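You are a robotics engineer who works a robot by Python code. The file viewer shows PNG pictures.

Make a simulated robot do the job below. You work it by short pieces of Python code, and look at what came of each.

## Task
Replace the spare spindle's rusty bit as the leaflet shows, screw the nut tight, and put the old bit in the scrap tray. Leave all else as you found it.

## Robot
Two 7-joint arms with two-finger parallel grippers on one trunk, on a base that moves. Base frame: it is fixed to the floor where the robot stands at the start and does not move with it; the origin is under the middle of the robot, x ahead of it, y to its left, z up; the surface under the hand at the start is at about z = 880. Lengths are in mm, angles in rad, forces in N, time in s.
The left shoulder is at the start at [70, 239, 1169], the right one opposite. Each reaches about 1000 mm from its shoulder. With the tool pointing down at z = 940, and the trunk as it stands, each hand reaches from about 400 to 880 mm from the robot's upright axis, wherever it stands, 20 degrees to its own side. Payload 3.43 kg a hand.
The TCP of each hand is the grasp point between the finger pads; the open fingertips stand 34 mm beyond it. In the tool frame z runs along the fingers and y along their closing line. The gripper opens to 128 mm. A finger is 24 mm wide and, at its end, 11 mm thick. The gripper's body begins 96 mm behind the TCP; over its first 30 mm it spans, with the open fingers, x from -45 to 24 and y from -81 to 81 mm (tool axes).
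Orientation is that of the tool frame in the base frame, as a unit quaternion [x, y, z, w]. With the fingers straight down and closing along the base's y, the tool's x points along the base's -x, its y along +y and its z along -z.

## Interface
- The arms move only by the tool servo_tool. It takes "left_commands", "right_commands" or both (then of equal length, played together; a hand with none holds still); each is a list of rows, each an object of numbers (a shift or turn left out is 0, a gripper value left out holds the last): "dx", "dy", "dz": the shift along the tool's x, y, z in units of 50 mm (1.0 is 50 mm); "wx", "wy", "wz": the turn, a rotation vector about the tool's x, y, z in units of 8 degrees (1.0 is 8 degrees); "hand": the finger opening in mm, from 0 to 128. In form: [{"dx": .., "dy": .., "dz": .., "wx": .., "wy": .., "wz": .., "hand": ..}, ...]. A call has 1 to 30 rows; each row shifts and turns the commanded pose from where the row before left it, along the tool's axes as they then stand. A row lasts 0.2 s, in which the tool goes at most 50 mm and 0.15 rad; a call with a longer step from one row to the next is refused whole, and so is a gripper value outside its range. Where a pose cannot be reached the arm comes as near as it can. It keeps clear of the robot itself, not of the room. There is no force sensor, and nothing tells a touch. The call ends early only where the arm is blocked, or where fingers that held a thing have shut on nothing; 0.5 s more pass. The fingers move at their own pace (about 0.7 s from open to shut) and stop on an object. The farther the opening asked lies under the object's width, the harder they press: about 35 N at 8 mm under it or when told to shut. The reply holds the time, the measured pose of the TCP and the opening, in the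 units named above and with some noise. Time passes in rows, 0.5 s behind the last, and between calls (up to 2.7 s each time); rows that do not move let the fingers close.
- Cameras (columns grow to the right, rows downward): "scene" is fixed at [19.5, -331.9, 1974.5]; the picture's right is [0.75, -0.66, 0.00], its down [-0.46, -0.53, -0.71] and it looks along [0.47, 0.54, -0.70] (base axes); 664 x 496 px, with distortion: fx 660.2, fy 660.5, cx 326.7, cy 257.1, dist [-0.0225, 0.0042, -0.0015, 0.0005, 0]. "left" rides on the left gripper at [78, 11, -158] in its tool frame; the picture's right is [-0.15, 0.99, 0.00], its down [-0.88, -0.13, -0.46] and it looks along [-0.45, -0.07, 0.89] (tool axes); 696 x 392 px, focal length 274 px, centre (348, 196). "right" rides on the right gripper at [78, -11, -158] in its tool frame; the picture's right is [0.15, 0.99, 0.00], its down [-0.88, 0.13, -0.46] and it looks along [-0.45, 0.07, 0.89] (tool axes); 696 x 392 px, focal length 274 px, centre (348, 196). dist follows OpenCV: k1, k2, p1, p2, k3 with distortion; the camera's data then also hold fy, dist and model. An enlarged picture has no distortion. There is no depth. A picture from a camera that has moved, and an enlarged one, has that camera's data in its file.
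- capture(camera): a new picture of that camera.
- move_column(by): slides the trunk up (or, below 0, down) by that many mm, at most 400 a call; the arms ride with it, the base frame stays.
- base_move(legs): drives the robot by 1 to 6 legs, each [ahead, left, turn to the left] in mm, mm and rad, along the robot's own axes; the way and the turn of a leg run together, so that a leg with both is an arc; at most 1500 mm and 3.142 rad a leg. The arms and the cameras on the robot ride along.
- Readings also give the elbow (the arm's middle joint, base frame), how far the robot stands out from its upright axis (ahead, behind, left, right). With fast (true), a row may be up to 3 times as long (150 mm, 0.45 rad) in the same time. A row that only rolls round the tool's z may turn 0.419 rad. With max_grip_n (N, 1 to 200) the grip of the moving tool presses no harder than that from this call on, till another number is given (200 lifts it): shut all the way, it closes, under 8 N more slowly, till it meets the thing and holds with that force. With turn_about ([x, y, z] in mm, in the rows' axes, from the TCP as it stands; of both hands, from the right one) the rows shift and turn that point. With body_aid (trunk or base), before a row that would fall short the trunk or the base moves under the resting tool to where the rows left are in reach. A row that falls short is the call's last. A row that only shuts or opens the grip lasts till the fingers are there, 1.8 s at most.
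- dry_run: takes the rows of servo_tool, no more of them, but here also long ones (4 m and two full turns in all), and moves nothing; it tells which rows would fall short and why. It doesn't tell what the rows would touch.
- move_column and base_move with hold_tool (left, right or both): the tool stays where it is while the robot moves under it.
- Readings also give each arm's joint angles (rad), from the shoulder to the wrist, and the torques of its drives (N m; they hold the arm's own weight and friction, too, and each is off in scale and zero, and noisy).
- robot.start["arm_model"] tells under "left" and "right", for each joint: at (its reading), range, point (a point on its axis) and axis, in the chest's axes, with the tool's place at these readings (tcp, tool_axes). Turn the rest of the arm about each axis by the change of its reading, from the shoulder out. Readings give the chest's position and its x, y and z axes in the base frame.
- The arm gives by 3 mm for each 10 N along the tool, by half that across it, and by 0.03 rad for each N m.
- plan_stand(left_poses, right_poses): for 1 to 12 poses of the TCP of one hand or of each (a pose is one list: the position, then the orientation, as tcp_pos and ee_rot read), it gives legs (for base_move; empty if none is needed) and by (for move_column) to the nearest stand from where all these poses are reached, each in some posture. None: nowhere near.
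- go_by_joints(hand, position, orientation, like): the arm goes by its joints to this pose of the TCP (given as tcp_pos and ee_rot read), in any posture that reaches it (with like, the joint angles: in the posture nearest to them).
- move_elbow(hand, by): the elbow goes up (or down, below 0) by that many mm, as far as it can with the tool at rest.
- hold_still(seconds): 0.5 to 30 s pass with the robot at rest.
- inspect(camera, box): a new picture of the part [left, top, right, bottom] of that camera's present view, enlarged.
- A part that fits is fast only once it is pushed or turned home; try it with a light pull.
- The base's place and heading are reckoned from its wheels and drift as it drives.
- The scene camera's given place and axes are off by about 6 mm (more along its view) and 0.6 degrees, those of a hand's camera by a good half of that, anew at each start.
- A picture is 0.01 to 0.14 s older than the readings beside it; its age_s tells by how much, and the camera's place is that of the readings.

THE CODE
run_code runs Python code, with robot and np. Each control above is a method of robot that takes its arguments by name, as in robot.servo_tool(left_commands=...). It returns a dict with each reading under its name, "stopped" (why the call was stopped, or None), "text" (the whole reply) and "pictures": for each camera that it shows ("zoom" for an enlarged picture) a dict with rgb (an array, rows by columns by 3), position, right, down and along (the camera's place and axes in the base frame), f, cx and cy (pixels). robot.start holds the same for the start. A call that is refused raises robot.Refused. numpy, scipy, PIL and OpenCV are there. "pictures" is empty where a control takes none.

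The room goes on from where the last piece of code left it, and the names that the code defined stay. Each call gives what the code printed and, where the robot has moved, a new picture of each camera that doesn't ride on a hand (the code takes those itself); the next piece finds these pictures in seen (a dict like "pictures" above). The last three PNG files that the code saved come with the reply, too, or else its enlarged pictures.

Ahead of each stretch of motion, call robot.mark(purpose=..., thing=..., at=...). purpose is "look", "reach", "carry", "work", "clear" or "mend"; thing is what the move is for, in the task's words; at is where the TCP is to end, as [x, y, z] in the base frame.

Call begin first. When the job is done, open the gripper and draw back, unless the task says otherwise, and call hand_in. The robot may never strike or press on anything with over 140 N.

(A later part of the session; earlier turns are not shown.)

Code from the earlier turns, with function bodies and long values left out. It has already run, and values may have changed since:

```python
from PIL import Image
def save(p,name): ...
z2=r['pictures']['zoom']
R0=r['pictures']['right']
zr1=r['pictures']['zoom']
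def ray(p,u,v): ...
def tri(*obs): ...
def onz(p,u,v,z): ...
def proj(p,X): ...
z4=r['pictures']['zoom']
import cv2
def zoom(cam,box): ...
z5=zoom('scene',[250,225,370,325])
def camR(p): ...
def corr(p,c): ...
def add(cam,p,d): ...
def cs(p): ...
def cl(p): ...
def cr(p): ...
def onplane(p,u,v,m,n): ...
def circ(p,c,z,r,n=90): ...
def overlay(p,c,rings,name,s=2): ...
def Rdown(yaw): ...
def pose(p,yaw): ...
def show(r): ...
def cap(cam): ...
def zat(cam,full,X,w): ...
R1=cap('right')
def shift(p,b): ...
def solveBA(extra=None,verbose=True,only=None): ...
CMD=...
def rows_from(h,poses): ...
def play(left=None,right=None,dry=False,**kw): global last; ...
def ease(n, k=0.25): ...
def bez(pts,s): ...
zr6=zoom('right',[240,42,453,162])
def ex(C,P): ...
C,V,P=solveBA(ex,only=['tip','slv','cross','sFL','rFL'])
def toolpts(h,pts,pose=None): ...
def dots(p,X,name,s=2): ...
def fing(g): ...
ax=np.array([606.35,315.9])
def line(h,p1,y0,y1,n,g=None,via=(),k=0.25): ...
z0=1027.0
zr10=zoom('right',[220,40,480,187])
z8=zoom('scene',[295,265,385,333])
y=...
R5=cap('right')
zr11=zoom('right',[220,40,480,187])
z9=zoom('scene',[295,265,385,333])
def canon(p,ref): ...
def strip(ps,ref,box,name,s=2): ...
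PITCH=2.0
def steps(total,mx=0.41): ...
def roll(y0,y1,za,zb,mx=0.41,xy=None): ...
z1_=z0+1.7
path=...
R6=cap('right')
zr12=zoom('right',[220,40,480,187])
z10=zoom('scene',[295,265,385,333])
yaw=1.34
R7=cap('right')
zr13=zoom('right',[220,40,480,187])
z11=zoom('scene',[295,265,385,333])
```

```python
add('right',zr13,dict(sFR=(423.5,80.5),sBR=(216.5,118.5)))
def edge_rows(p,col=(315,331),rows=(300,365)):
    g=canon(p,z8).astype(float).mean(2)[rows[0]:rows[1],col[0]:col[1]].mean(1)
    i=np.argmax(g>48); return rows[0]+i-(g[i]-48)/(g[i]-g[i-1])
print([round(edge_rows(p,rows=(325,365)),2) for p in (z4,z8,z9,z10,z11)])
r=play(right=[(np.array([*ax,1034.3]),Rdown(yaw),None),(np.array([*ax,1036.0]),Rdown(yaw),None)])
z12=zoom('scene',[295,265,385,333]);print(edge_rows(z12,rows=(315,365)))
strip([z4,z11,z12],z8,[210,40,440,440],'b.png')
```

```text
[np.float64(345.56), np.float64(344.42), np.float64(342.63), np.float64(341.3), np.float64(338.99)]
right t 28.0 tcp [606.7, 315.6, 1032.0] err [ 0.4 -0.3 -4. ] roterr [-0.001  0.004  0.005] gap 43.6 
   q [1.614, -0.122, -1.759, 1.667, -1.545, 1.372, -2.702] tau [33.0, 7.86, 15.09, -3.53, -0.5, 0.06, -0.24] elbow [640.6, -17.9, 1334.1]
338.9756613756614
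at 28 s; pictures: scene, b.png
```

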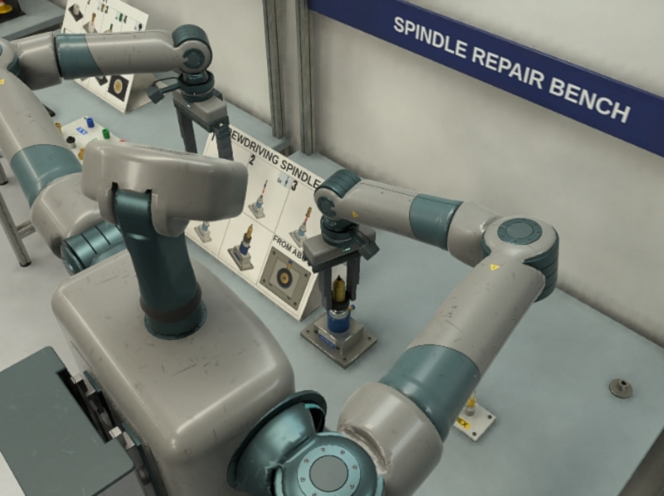

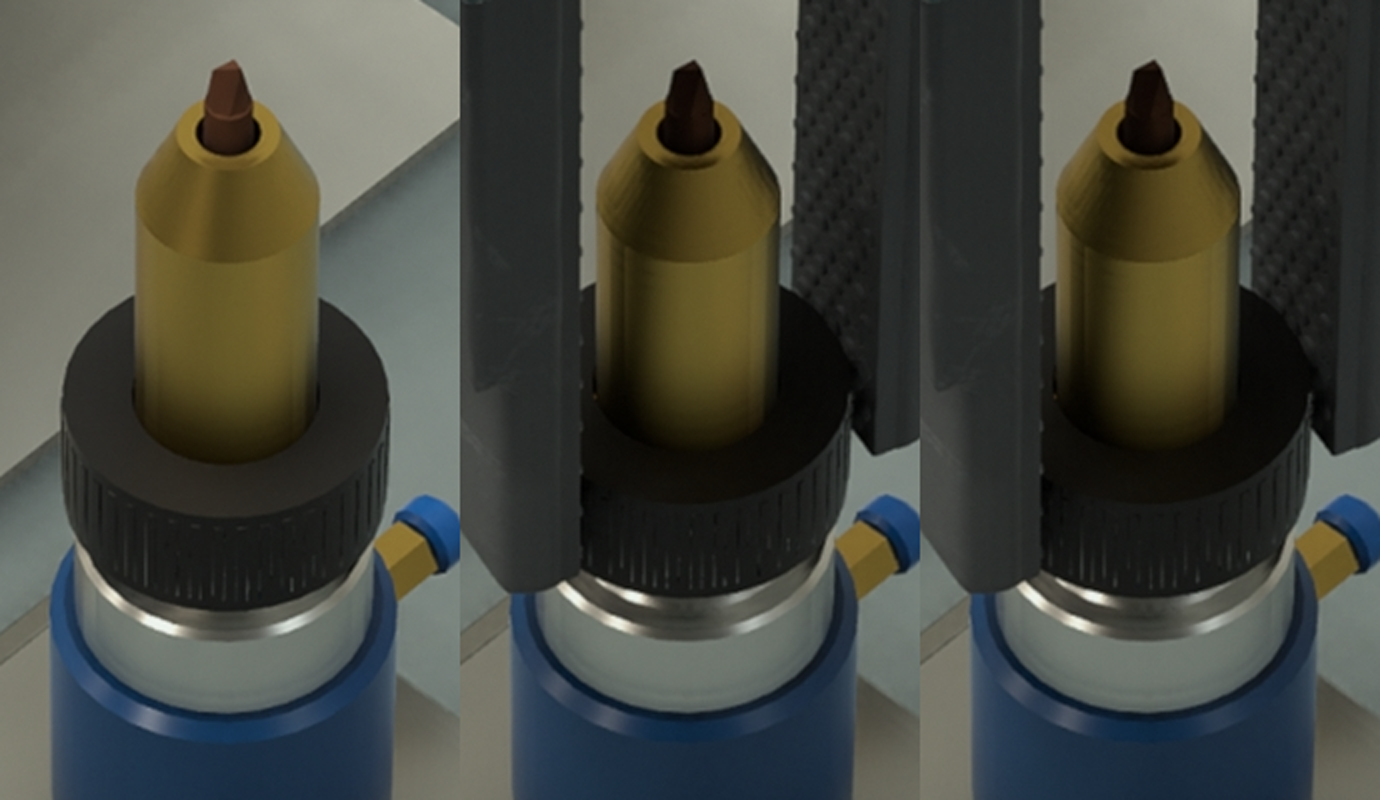

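```python
PITCH=1.5
z2_=z0+2.6
path=[(np.array([*ax,z2_]),Rdown(yaw),None),(np.array([*ax,z2_]),Rdown(yaw),54)]+roll(yaw,-4.0,z2_,z2_)+[(np.array([*ax,z2_]),Rdown(-4.0),None),(np.array([*ax,z2_]),Rdown(-4.0),30)]+roll(-4.0,-1.7,z2_,z2_+2.3/6.283*PITCH+3.0)
r=play(right=path); yaw=-1.7
z13=zoom('scene',[295,265,385,333]);e=edge_rows(z13,rows=(315,365));print(e,(345.56-e)/2.48)
strip([z4,z12,z13],z8,[210,40,440,440],'b.png')
```

```text
right t 34.6 tcp [606.6, 315.8, 1032.0] err [ 0.2 -0.1 -1.1] roterr [-0.    -0.003  0.   ] gap 43.2 
   q [1.641, -0.127, -1.789, 1.674, -1.531, 1.335, 0.349] tau [30.11, 8.91, 13.15, -3.15, -0.05, 0.63, -0.26] elbow [641.5, -15.4, 1344.5]
337.84276018099547 3.111790249598602
at 35 s; pictures: scene, b.png
```

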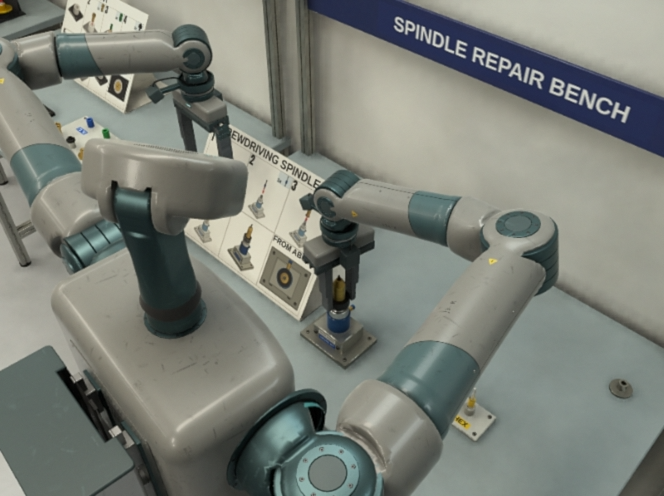

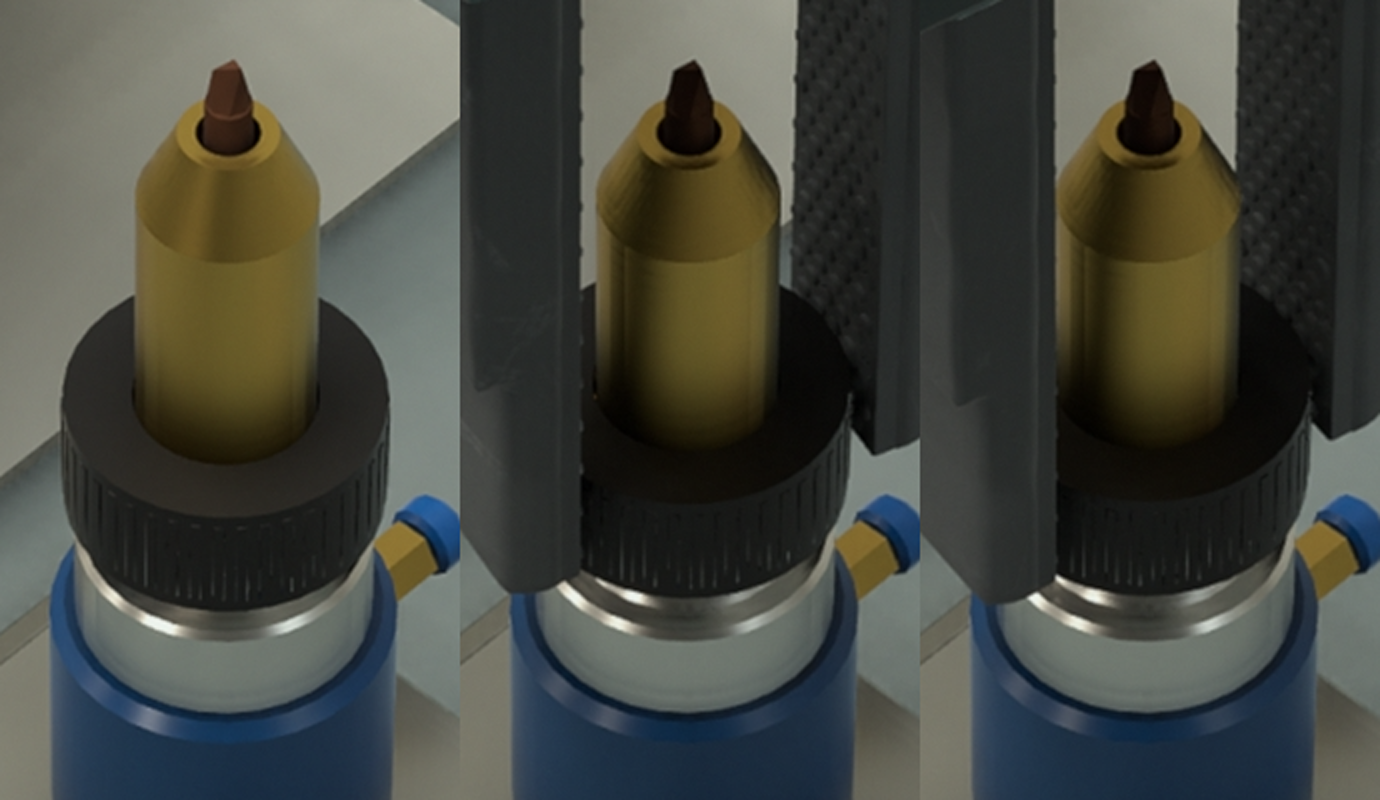

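```python
r=play(right=roll(yaw,1.34,CMD['right'][0][2],z2_+1.28+3.3)); yaw=1.34
z14=zoom('scene',[295,265,385,333]);e=edge_rows(z14,rows=(315,365));print(e,(345.56-e)/2.48)
strip([z4,z13,z14],z8,[210,40,440,440],'b.png')
```

```text
right t 36.9 tcp [606.6, 314.6, 1031.6] err [ 0.2 -1.3 -2.6] roterr [0.001 0.006 0.003] gap 43.2 
   q [1.597, -0.119, -1.744, 1.67, -1.564, 1.389, -2.698] tau [29.77, 7.26, 12.59, -2.49, 0.0, 0.38, -0.25] elbow [638.1, -19.7, 1328.2]
336.2564102564103 3.7514474772539215
at 37 s; pictures: scene, b.png
```

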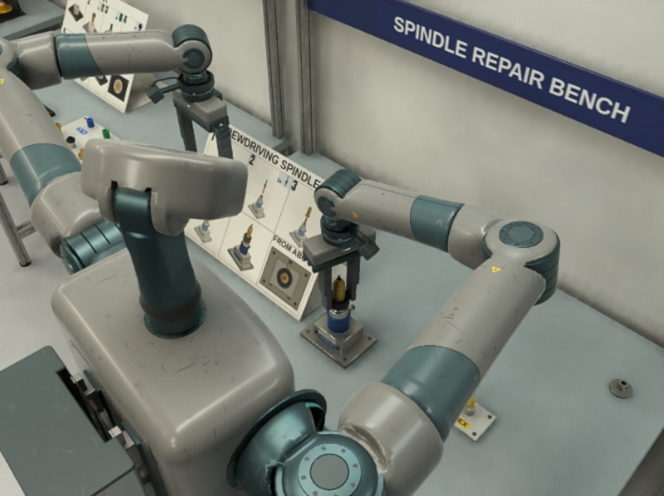

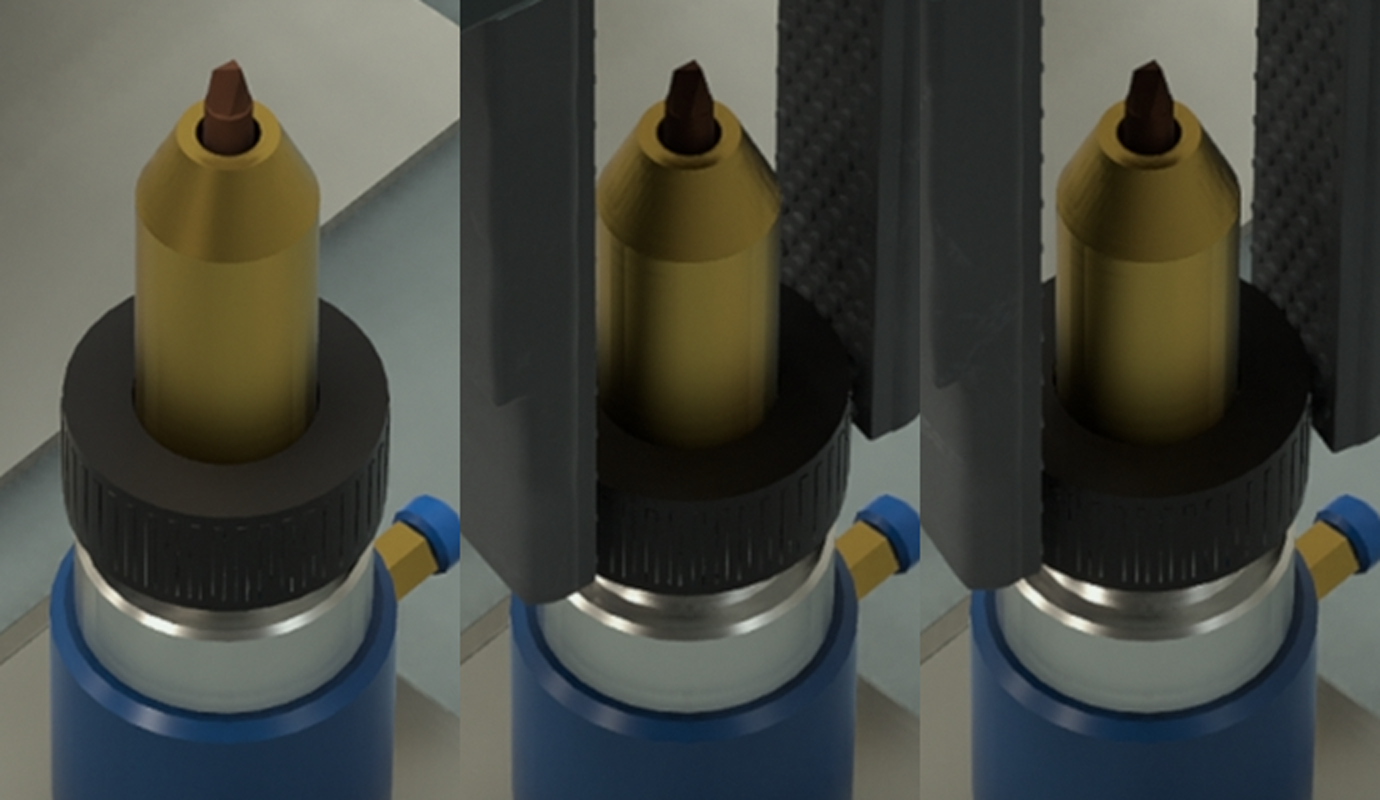

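```python
turned=5.34*3
YA,YB,YM=-4.15,1.42,-1.75
def rise():
    global zz
    zz=zoom('scene',[295,265,385,333]);e=edge_rows(zz,rows=(305,365));return (345.56-e)/2.48
def stroke_off():
    global yaw,turned
    zc=z0+turned/6.283*PITCH
    path=[(np.array([*ax,zc]),Rdown(yaw),None),(np.array([*ax,zc]),Rdown(yaw),54)]+roll(yaw,YA,zc,zc)+[(np.array([*ax,zc]),Rdown(YA),None),(np.array([*ax,zc]),Rdown(YA),30)]+roll(YA,YM,zc,zc+(YM-YA)/6.283*PITCH+3.0)
    r=play(right=path); yaw=YM; turned+=YM-YA
    h=rise();print('turns',turned/6.283,'rise',h,'expected',turned/6.283*PITCH)
    if r['stopped'] or abs(h-turned/6.283*PITCH)>0.6: return True
    r=play(right=roll(yaw,YB,CMD['right'][0][2],zc+(YB-YA)/6.283*PITCH+3.2)); yaw=YB; turned+=YB-YM
    h=rise();print('turns',turned/6.283,'rise',h,'expected',turned/6.283*PITCH)
    return bool(r['stopped'] or abs(h-turned/6.283*PITCH)>0.6)
print(stroke_off())
strip([z4,z14,zz],z8,[210,40,440,440],'b.png')
```

```text
right t 43.5 tcp [606.6, 316.0, 1031.4] err [ 0.2  0.1 -3. ] roterr [-0.002 -0.001  0.008] gap 42.0 
   q [1.63, -0.127, -1.784, 1.669, -1.536, 1.346, 0.391] tau [28.97, 8.07, 12.16, -3.33, -0.04, 0.59, -0.29] elbow [638.4, -13.5, 1341.2]
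turns 2.9317205156772244 rise 4.331800181503167 expected 4.397580773515837
right t 45.8 tcp [606.1, 314.6, 1033.9] err [-0.2 -1.3 -1.5] roterr [0.    0.    0.001] gap 42.0 
   q [1.595, -0.117, -1.744, 1.674, -1.569, 1.391, -2.777] tau [29.54, 7.41, 12.39, -2.43, 0.01, 0.39, -0.3] elbow [642.0, -21.5, 1331.4]
turns 3.4362565653350314 rise 5.199990408900548 expected 5.154384848002547
False
at 46 s; pictures: scene, b.png
```

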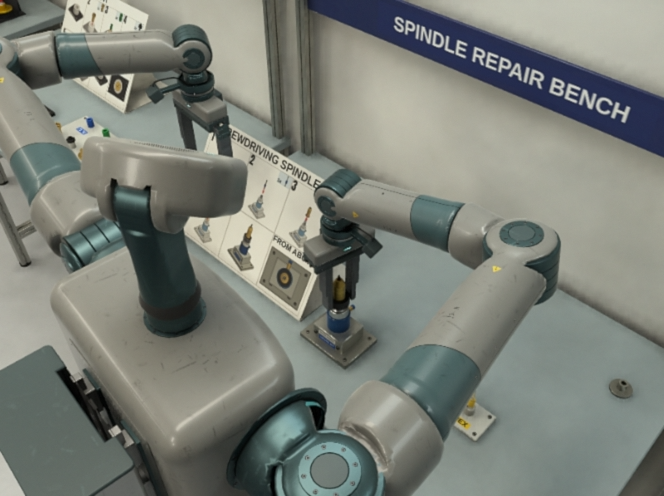

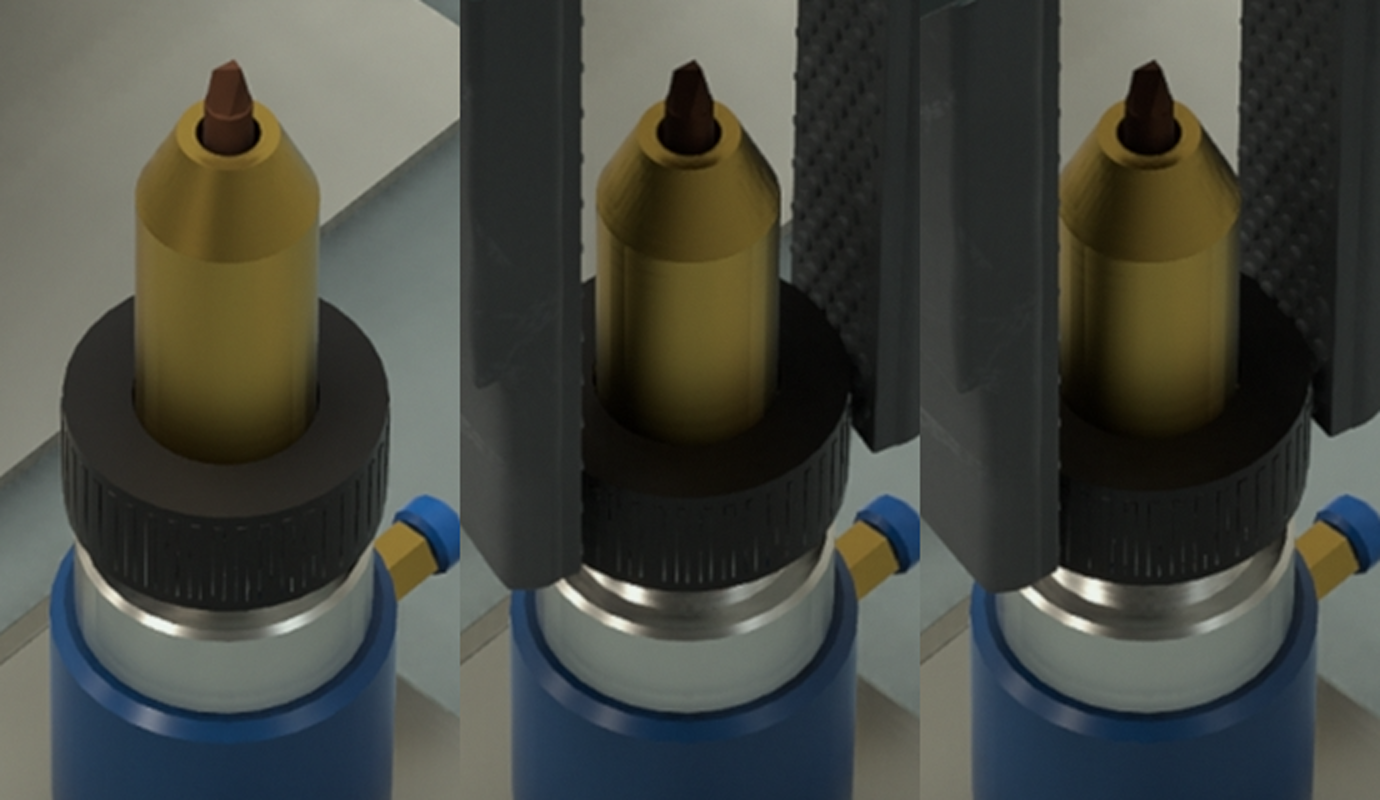

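```python
zprev=zz
print(stroke_off())
strip([z4,zprev,zz],z8,[210,40,440,440],'b.png')
```

```text
right t 52.4 tcp [608.1, 315.0, 1033.4] err [ 1.8 -0.9 -2.3] roterr [-0.002 -0.001  0.002] gap 43.2 
   q [1.621, -0.124, -1.761, 1.672, -1.546, 1.37, 0.396] tau [29.98, 8.12, 13.49, -2.94, 0.06, 0.38, -0.27] elbow [639.7, -15.8, 1339.6]
turns 3.8182396944134966 rise 5.692289639870296 expected 5.727359541620245
right t 54.7 tcp [607.7, 314.6, 1036.2] err [ 1.4 -1.3 -0.5] roterr [-0.001  0.002  0.001] gap 43.2 
   q [1.597, -0.119, -1.726, 1.669, -1.56, 1.412, -2.777] tau [26.75, 7.23, 9.65, -2.26, -0.01, 0.03, -0.22] elbow [642.3, -18.4, 1328.5]
turns 4.322775744071304 rise 9.733556765814841 expected 6.484163616106956
True
at 55 s; pictures: scene, b.png
```

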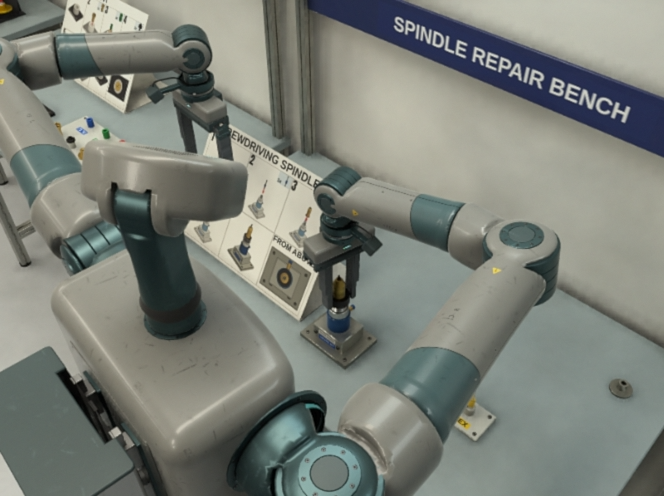

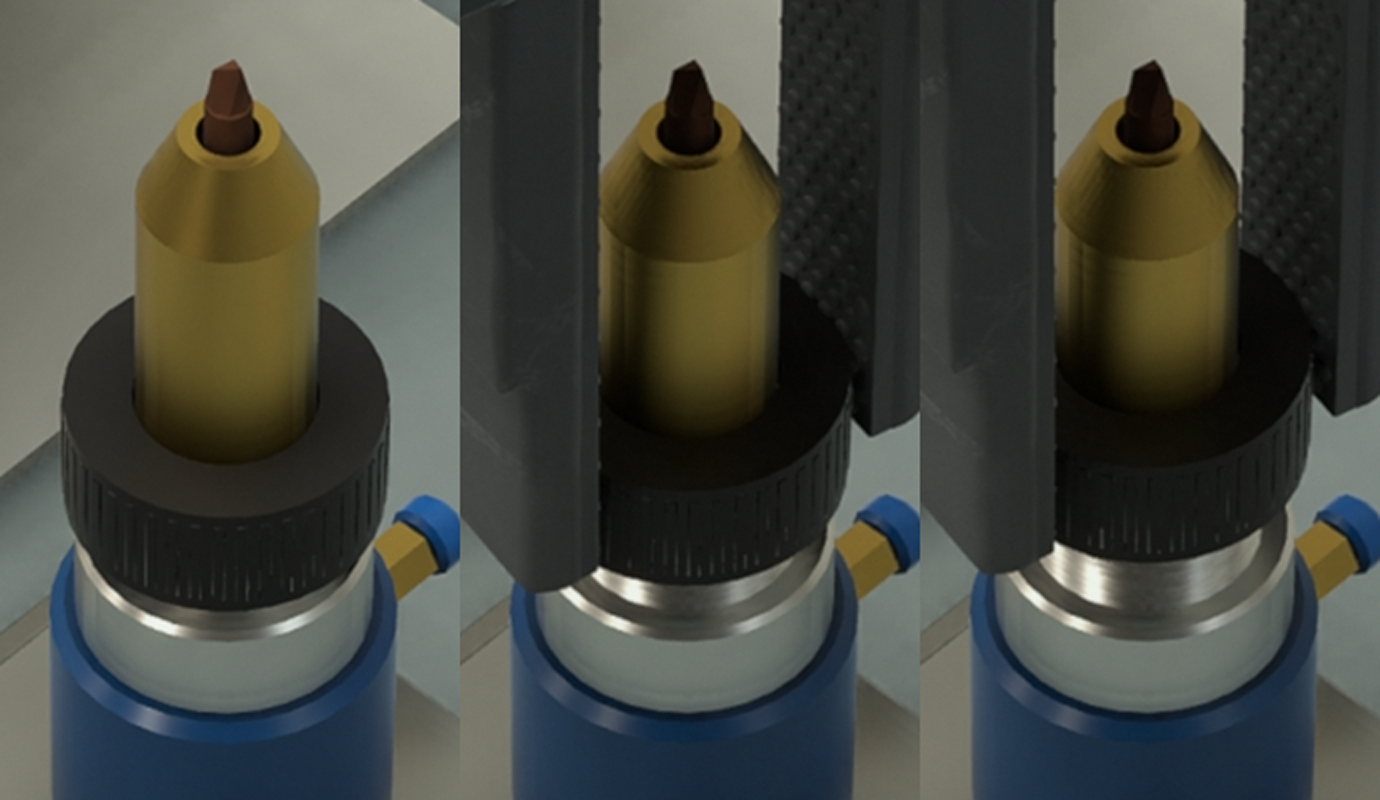

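```python
C,V,P=solveBA(ex,only=['tip','slv','cross','sFL','rFL','lBR'])
axb=np.mean([P[k] for k in ['sFL','sFR','sBR','sBL']],0)
def zon(p,u,v,xy):
    o,d=ray(p,u,v);t=((np.array(xy[:2])-o[:2])@d[:2])/(d[:2]@d[:2]);return (o+d*t).round(1)
zp=zoom('scene',[320,335,375,376]);save(zp,'a.png')
overlay(cs(z4),axb,[(1064.3,6.8),(1051.5,12),(1012.3,22),(992.3,22),(972,24),(934,24)],'b.png')
print('foot',tri((cs(z5),576,250),(cr(R0),538,215),(cr(R1),505,133)))
print('plate corner top',tri((cs(z2),334,458),(cr(zr1),150,46),(cr(zr6),537,250),(cr(zr11),452,40)))
```

```text
cost 32.4 rms px 0.45 base [-1.5124 -0.703  -0.0006]
scene [-0.4 -4.9 -9.3] [ 0.0028 -0.0059  0.0026] +- [2.6333 2.8118 2.8367 0.0019 0.002  0.0018]
left [-0.1 -0.7  0.3] [ 0.0042 -0.0044  0.001 ] +- [1.3959 1.6254 2.274  0.0027 0.0023 0.0021]
right [-1.   2.7  5.9] [-0.0079  0.0016 -0.0062] +- [0.5037 1.0543 1.9921 0.0013 0.0016 0.0018]
tip [ 604.6  315.1 1078.4] [0.5 0.9 2.4]
slv [ 605.7  316.5 1064. ] [0.3 0.3 2.3]
cross [666.7  70.4 967.7] [0.5 0.5 2.3]
sFL [563.  366.3 895.2] [0.3 0.3 2.4]
rFL [625.2 156.9 891.1] [0.4 0.4 2.4]
lBR [572.4 405.2 887.1] [0.5 0.5 2.5]
axis [605.77 316.67 895.29]
foot (array([763. , 420.7, 888.8]), [1.1, 1.4, 0.4])
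plate corner top (array([562.8, 247.5, 896.1]), [1.0, 1.2, 0.4, 1.1])
at 55 s; pictures: a.png, b.png
```

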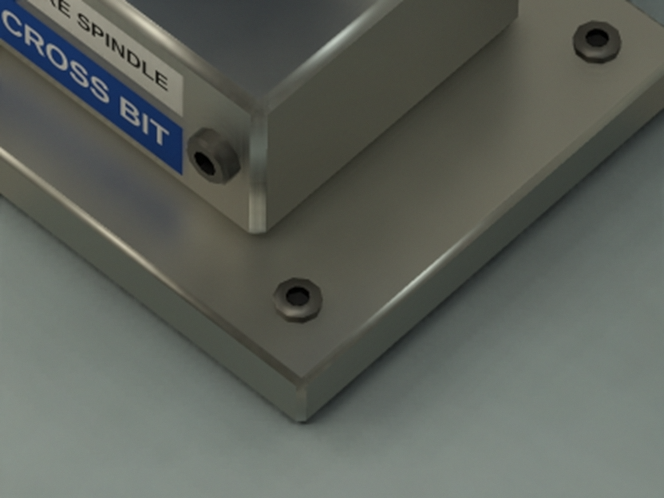

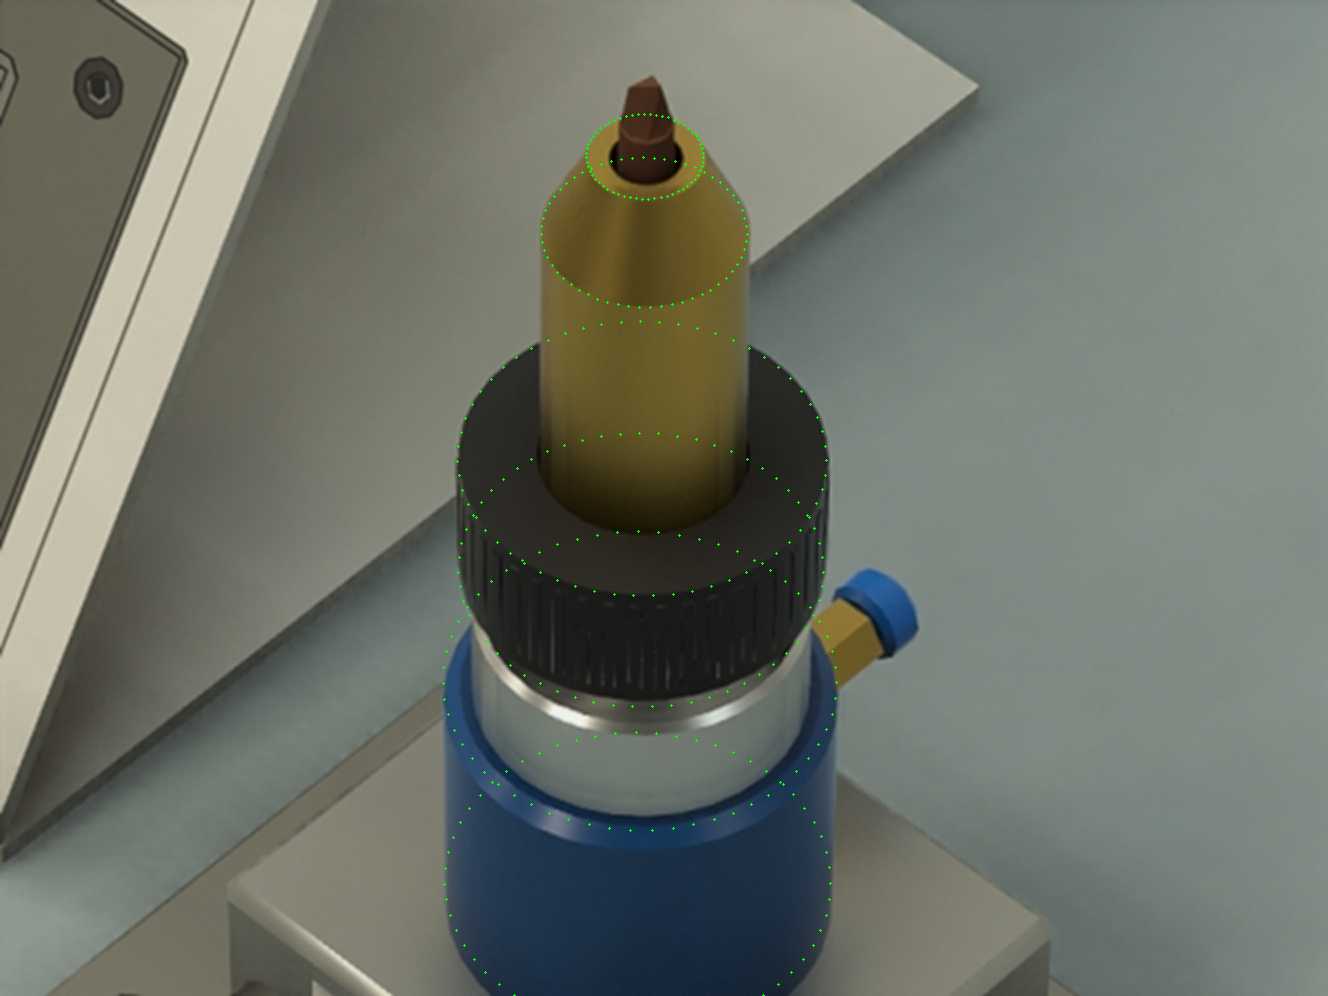

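```python
NUT=np.array([530.,165.])
robot.mark(purpose="carry",thing="nut (to the bench)",at=[530.,165.,918.])
r=play(right=[(np.array([*ax,z]),Rdown(yaw),None) for z in [1040,1046,1055,1067,1081,1096,1111,1124,1132]])
z15=zoom('scene',[280,235,400,345]);save(z15,'a.png')
```

```text
right t 57.2 tcp [606.5, 315.1, 1131.5] err [ 0.1 -0.8 -0.5] roterr [-0.001  0.002 -0.002] gap 43.2 
   q [1.738, -0.108, -1.611, 1.667, -1.412, 1.499, -2.794] tau [25.7, 9.01, 9.38, -3.23, -0.04, -0.12, -0.15] elbow [635.7, -21.0, 1389.3]
at 57 s; pictures: scene, a.png
```

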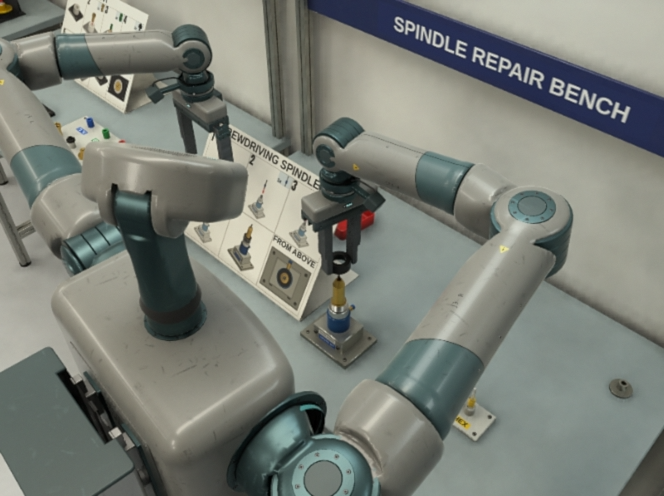

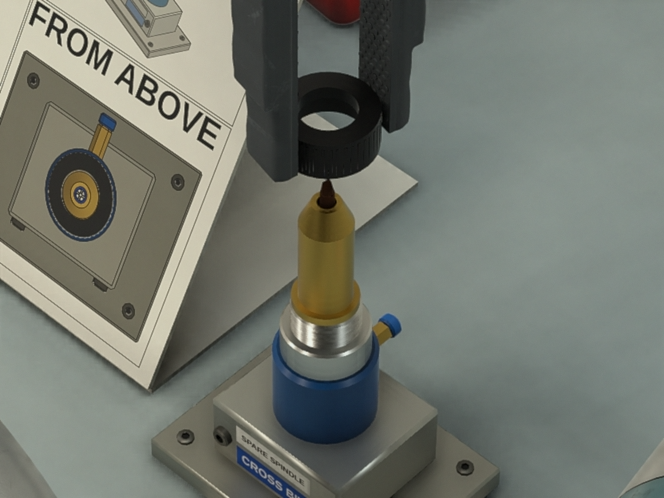

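```python
zS0=zoom('scene',[295,265,385,333]); zN0=zoom('scene',[295,235,385,303]); zrN0=zoom('right',[270,90,430,180])
save(zrN0,'c.png')
path=line('right',[*NUT,926],yaw,1.2,12,via=[[545,195,1140],[*NUT,1100]])+[(np.array([*NUT,z]),Rdown(1.2),None) for z in (921.5,918.5,917.3)]
t=play(right=path,dry=True);print(t)
if t.startswith('every'):
    r=play(right=path); yaw=1.2
    S=robot.start['pictures']['scene']
    z16=zat('scene',S,[*NUT,905],90); overlay(cs(z16),NUT,[(883.5,22),(903.5,22)],'a.png')
    R8=cap('right');save(R8,'b.png')
```

```text
every row is in reach
right t 60.7 tcp [530.7, 163.5, 918.0] err [ 0.7 -1.5  0.7] roterr [0.001 0.003 0.005] gap 43.2 
   q [1.419, 0.171, -1.934, 2.121, -1.911, 1.323, -2.328] tau [23.49, 5.08, 7.97, -0.05, -0.01, -0.07, -0.26] elbow [641.8, -142.5, 1245.0]
at 61 s; pictures: scene, c.png, a.png, b.png
```

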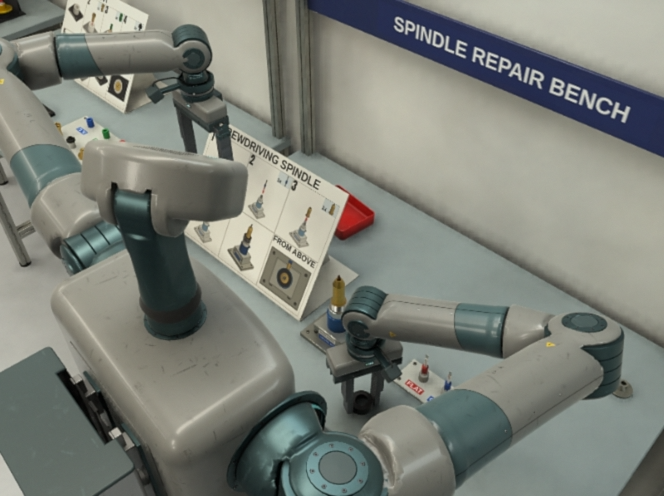

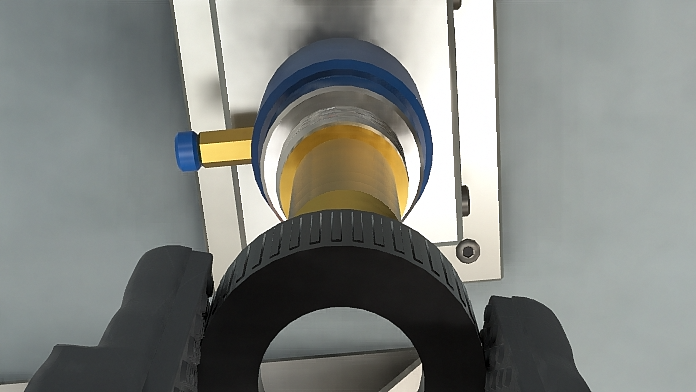

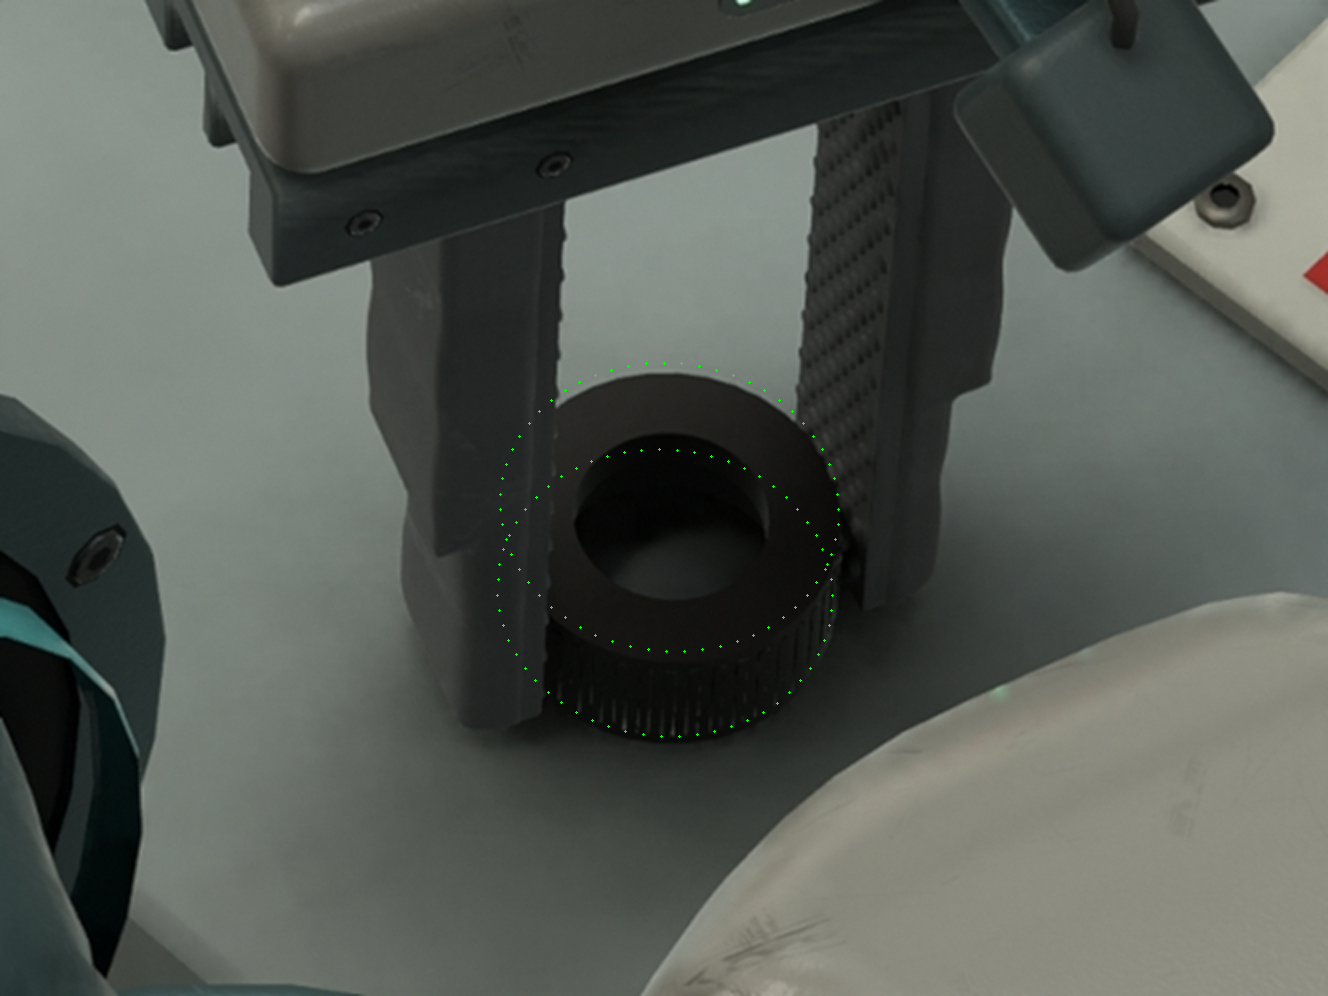

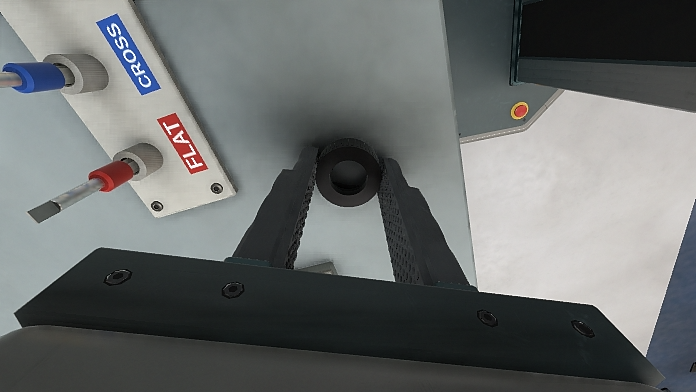

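```python
zr14=zoom('right',[0,42,116,107]); save(zr14,'a.png')
zr15=zoom('right',[20,115,240,239]); save(zr15,'b.png')
zrN1=zoom('right',[270,130,430,220]); print(R8['position'])
for k in ['rFL','rBL']: print(k,proj(cr(zr15),P[k]).round(1))
NUTPOSE=(CMD['right'][0].copy(),yaw)
robot.mark(purpose="clear",thing="nut",at=[530.,165.,950.])
r=play(right=[(CMD['right'][0],Rdown(yaw),56),(np.array([*NUT,925]),Rdown(yaw),None),(np.array([*NUT,950]),Rdown(yaw),None)])
z17=zat('scene',S,[*NUT,905],90)
robot.mark(purpose="reach",thing="brass sleeve",at=[606.3,315.9,1058.])
YS=0.85
path=line('right',[*ax,1125],yaw,YS,10,g=(56,44),via=[[*NUT,1130],[575,255,1175],[*ax,1160]])+[(np.array([*ax,z]),Rdown(YS),None) for z in (1108,1088,1070,1060,1058)]
r=play(right=path); yaw=YS
z18=zoom('scene',[295,265,385,333]); zr16=zoom('right',[220,100,480,247])
Image.fromarray(np.vstack([z18['rgb'],zr16['rgb'][:,16:680]])).save('c.png')
```

```text
[ 513.    86.7 1074.3]
rFL [626.7 230.7]
rBL [438.4 287.8]
right t 62.1 tcp [529.3, 163.1, 951.1] err [-0.7 -1.9  1.1] roterr [ 0.003  0.007 -0.003] gap 56.0 
   q [1.482, 0.173, -1.897, 2.162, -1.84, 1.337, -2.304] tau [24.1, 6.41, 8.18, -0.47, 0.11, 0.03, -0.21] elbow [644.4, -144.2, 1273.7]
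right t 65.7 tcp [606.5, 316.1, 1058.1] err [0.1 0.2 0.1] roterr [-0.001  0.006  0.004] gap 44.3 
   q [1.634, -0.115, -1.702, 1.672, -1.52, 1.424, -2.215] tau [25.37, 6.83, 9.54, -3.06, 0.08, 0.0, -0.23] elbow [641.2, -18.8, 1342.2]
at 66 s; pictures: scene, a.png, b.png, c.png
```

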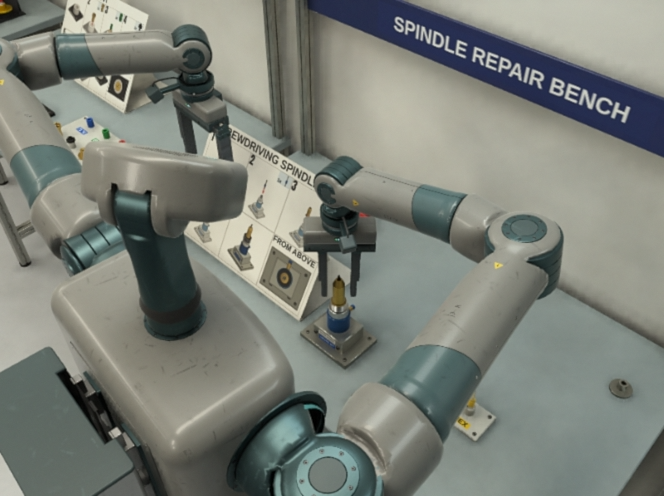

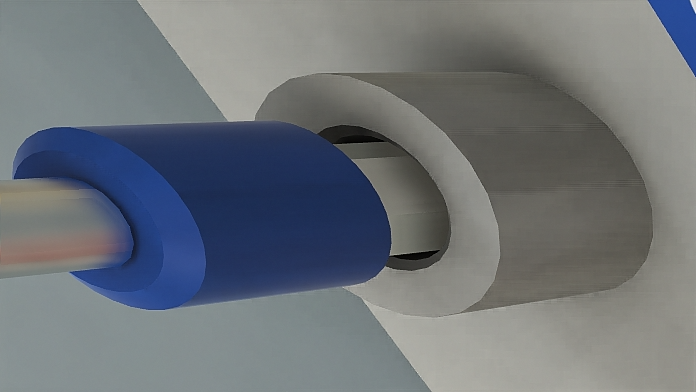

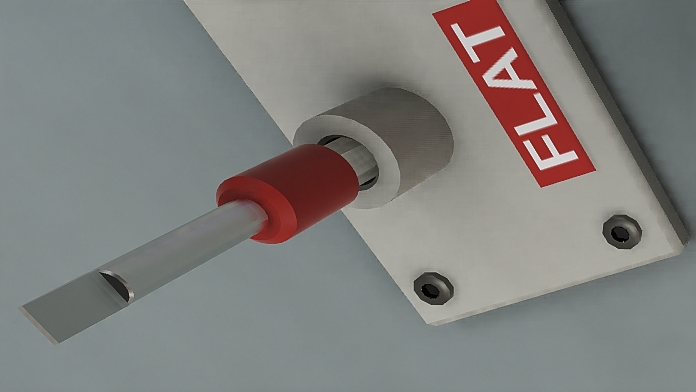

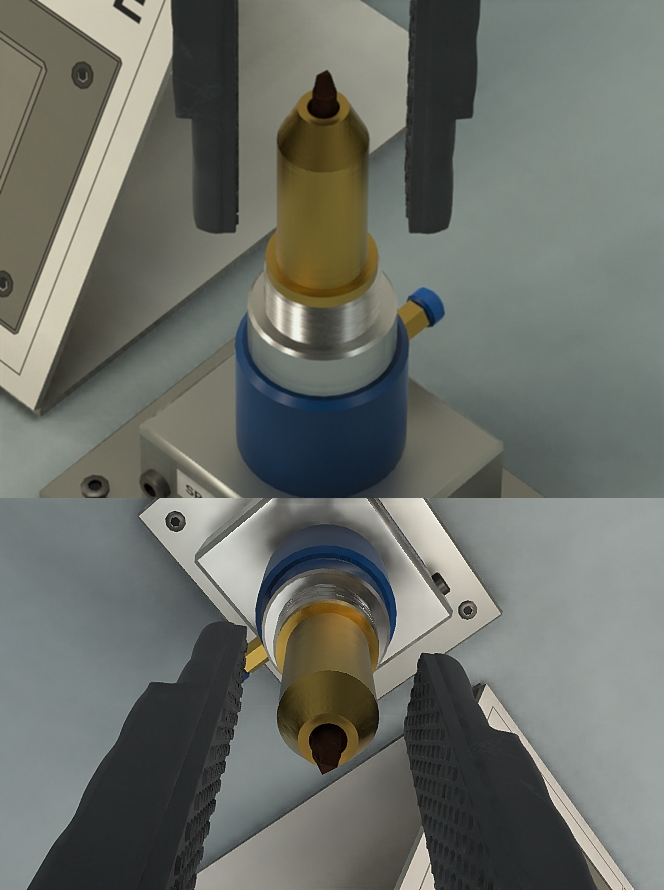

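```python
add('right',zr15,dict(rFL=(621,232),rBL=(433,289)))
add('right',zr16,dict(sFL=(467+16,610-498),sBR=(175.5+16,521.5-498)))
SLV=np.array([725.,215.])
robot.mark(purpose="carry",thing="brass sleeve (to the bench)",at=[725.,215.,938.])
r=play(right=[(CMD['right'][0],Rdown(yaw),12)])
zS1=zoom('scene',[295,265,385,333]); zrS1=zoom('right',[270,110,430,200])
r=play(right=[(np.array([*ax,z]),Rdown(yaw),None) for z in [1060,1064,1071,1081,1094,1110,1127,1142,1152]])
zS2=zoom('scene',[280,225,400,335]);save(zS2,'a.png'); zrS2=zoom('right',[270,110,430,200]); Image.fromarray(np.vstack([zrS1['rgb'],zrS2['rgb']])).save('b.png')
overlay(cs(zS0),axb,[(1064.3,6.8),(1007.3,14.5),(1004.3,14.5),(990,19)],'c.png')
```

```text
right t 66.3 tcp [606.5, 315.9, 1058.3] err [0.1 0.  0.3] roterr [ 0.004 -0.     0.004] gap 22.9 
   q [1.634, -0.112, -1.702, 1.681, -1.527, 1.419, -2.21] tau [25.87, 7.57, 9.1, -2.49, 0.09, 0.1, -0.13] elbow [640.7, -21.1, 1345.3]
right t 68.6 tcp [606.9, 314.4, 1152.6] err [ 0.5 -1.5  0.6] roterr [0.004 0.002 0.001] gap 22.9 
   q [1.763, -0.101, -1.588, 1.669, -1.388, 1.508, -2.231] tau [26.02, 8.59, 10.01, -3.59, 0.13, 0.07, -0.13] elbow [634.3, -25.0, 1401.5]
at 69 s; pictures: scene, a.png, b.png, c.png
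```

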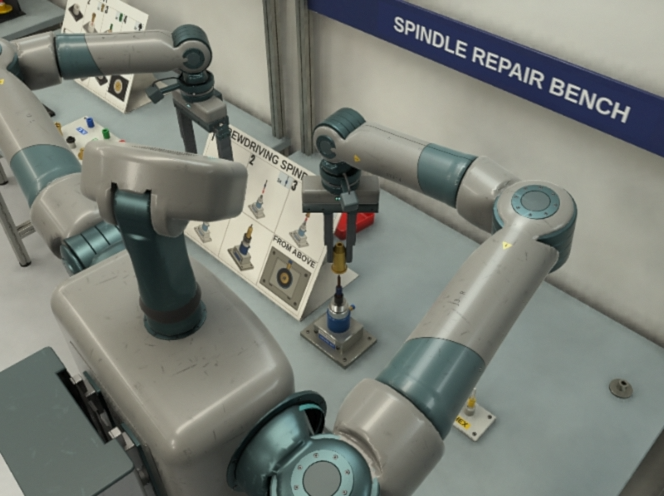

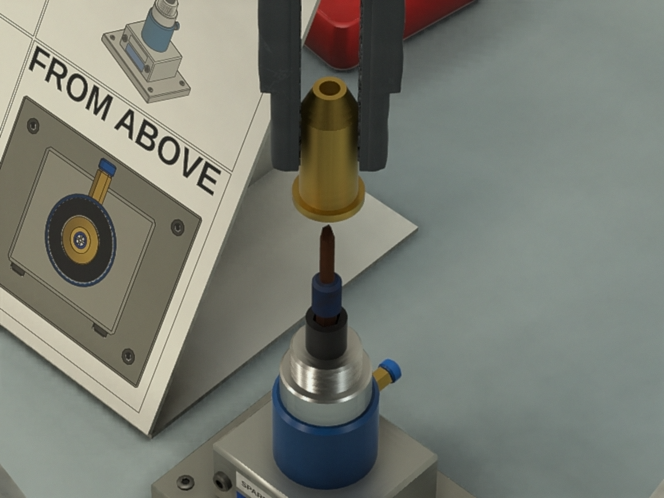

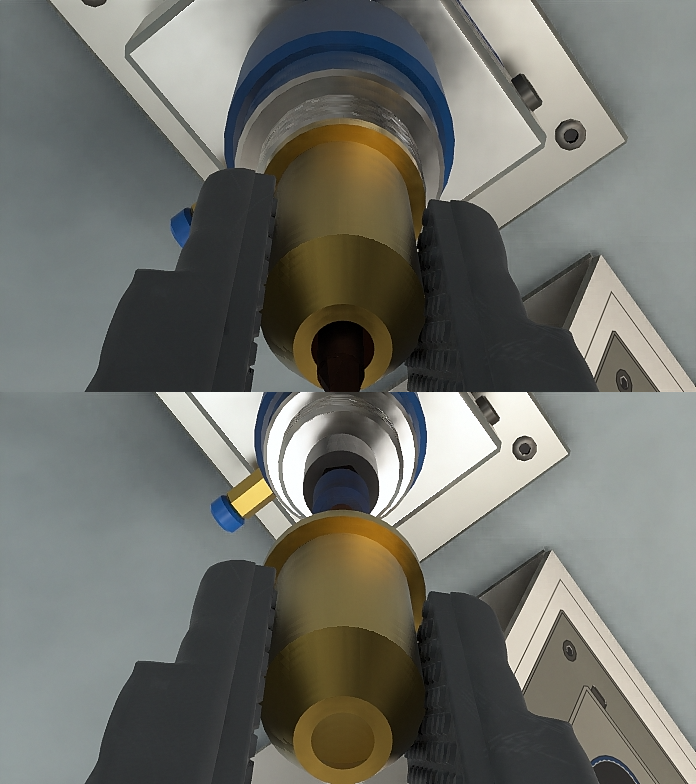

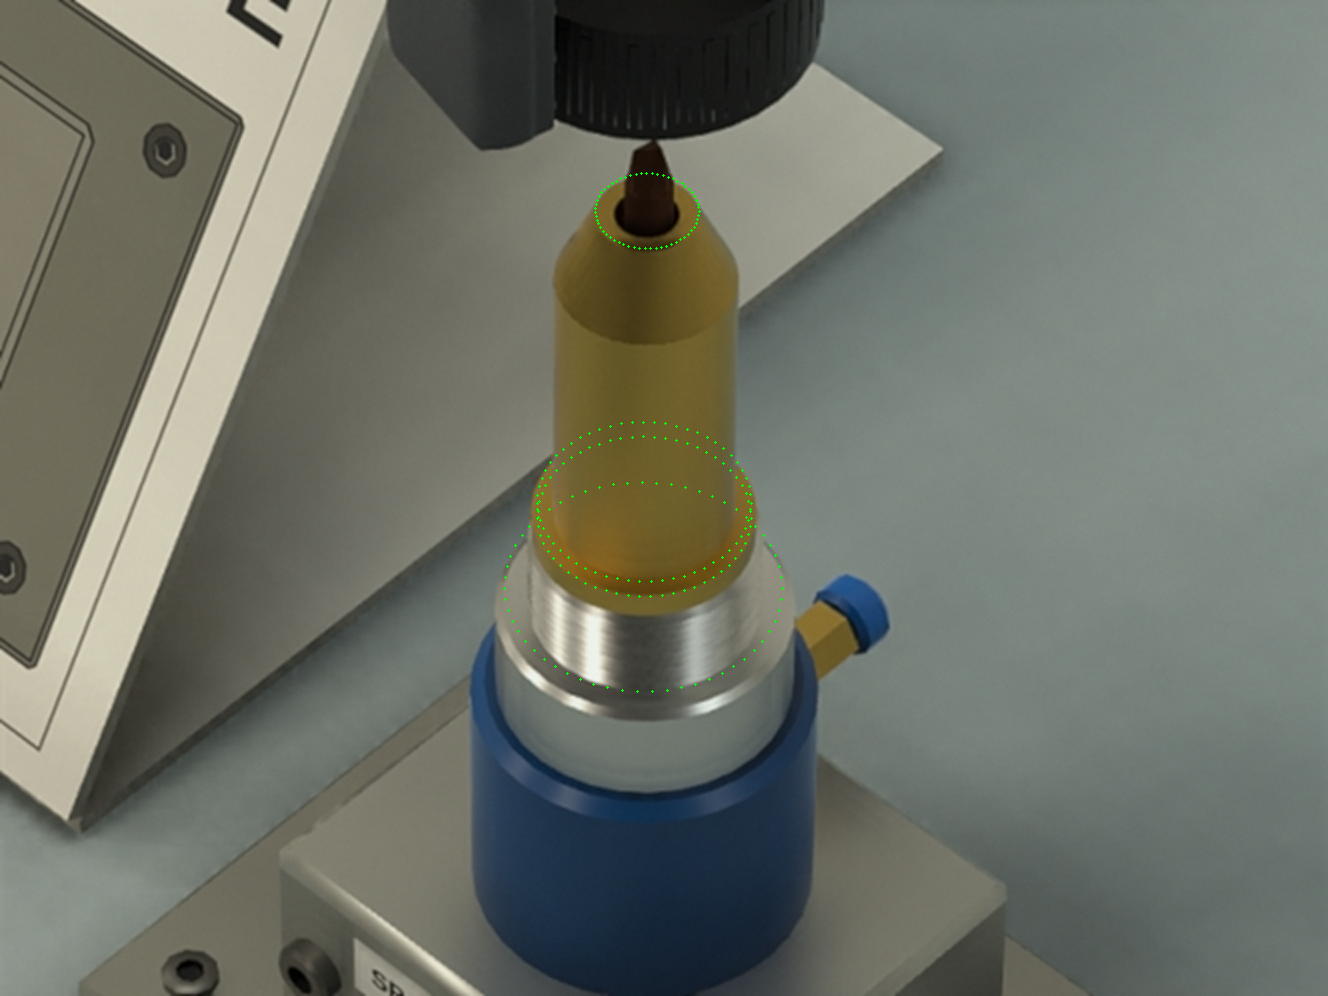

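```python
zB0=zoom('scene',[295,265,385,333]); zrB0=zoom('right',[292,98,408,163])
def bright(p,g=0.5): 
    q=dict(p);q['rgb']=(255*(p['rgb']/255.)**g).astype(np.uint8);return q
overlay(bright(cs(zB0),.7),axb,[(1078.4,1),(1044,6),(1027,6),(1022,8.5),(1002,15)],'a.png'); save(bright(zrB0),'b.png')
path=line('right',[*SLV,948],yaw,yaw,11,via=[[705,232,1160],[*SLV,1110]])+[(np.array([*SLV,z]),Rdown(yaw),None) for z in (943,940,938.6)]
t=play(right=path,dry=True);print(t)
if t.startswith('every'):
    r=play(right=path)
    z19=zat('scene',S,[*SLV,915],90); overlay(cs(z19),SLV,[(883.5,15),(945.5,6.8)],'c.png')
    R9=cap('right'); zrS3=zoom('right',[270,110,430,200]);print(R9['position'])
```

```text
every row is in reach
right t 71.6 tcp [725.3, 215.2, 939.9] err [0.3 0.2 1.3] roterr [-0.001 -0.003  0.004] gap 22.9 
   q [1.457, 0.082, -1.81, 1.494, -1.672, 1.314, -2.555] tau [28.77, 6.13, 8.93, -1.7, -0.09, -0.07, -0.13] elbow [647.6, -107.9, 1269.0]
[ 682.3  149.1 1096.7]
at 72 s; pictures: scene, a.png, b.png, c.png
```

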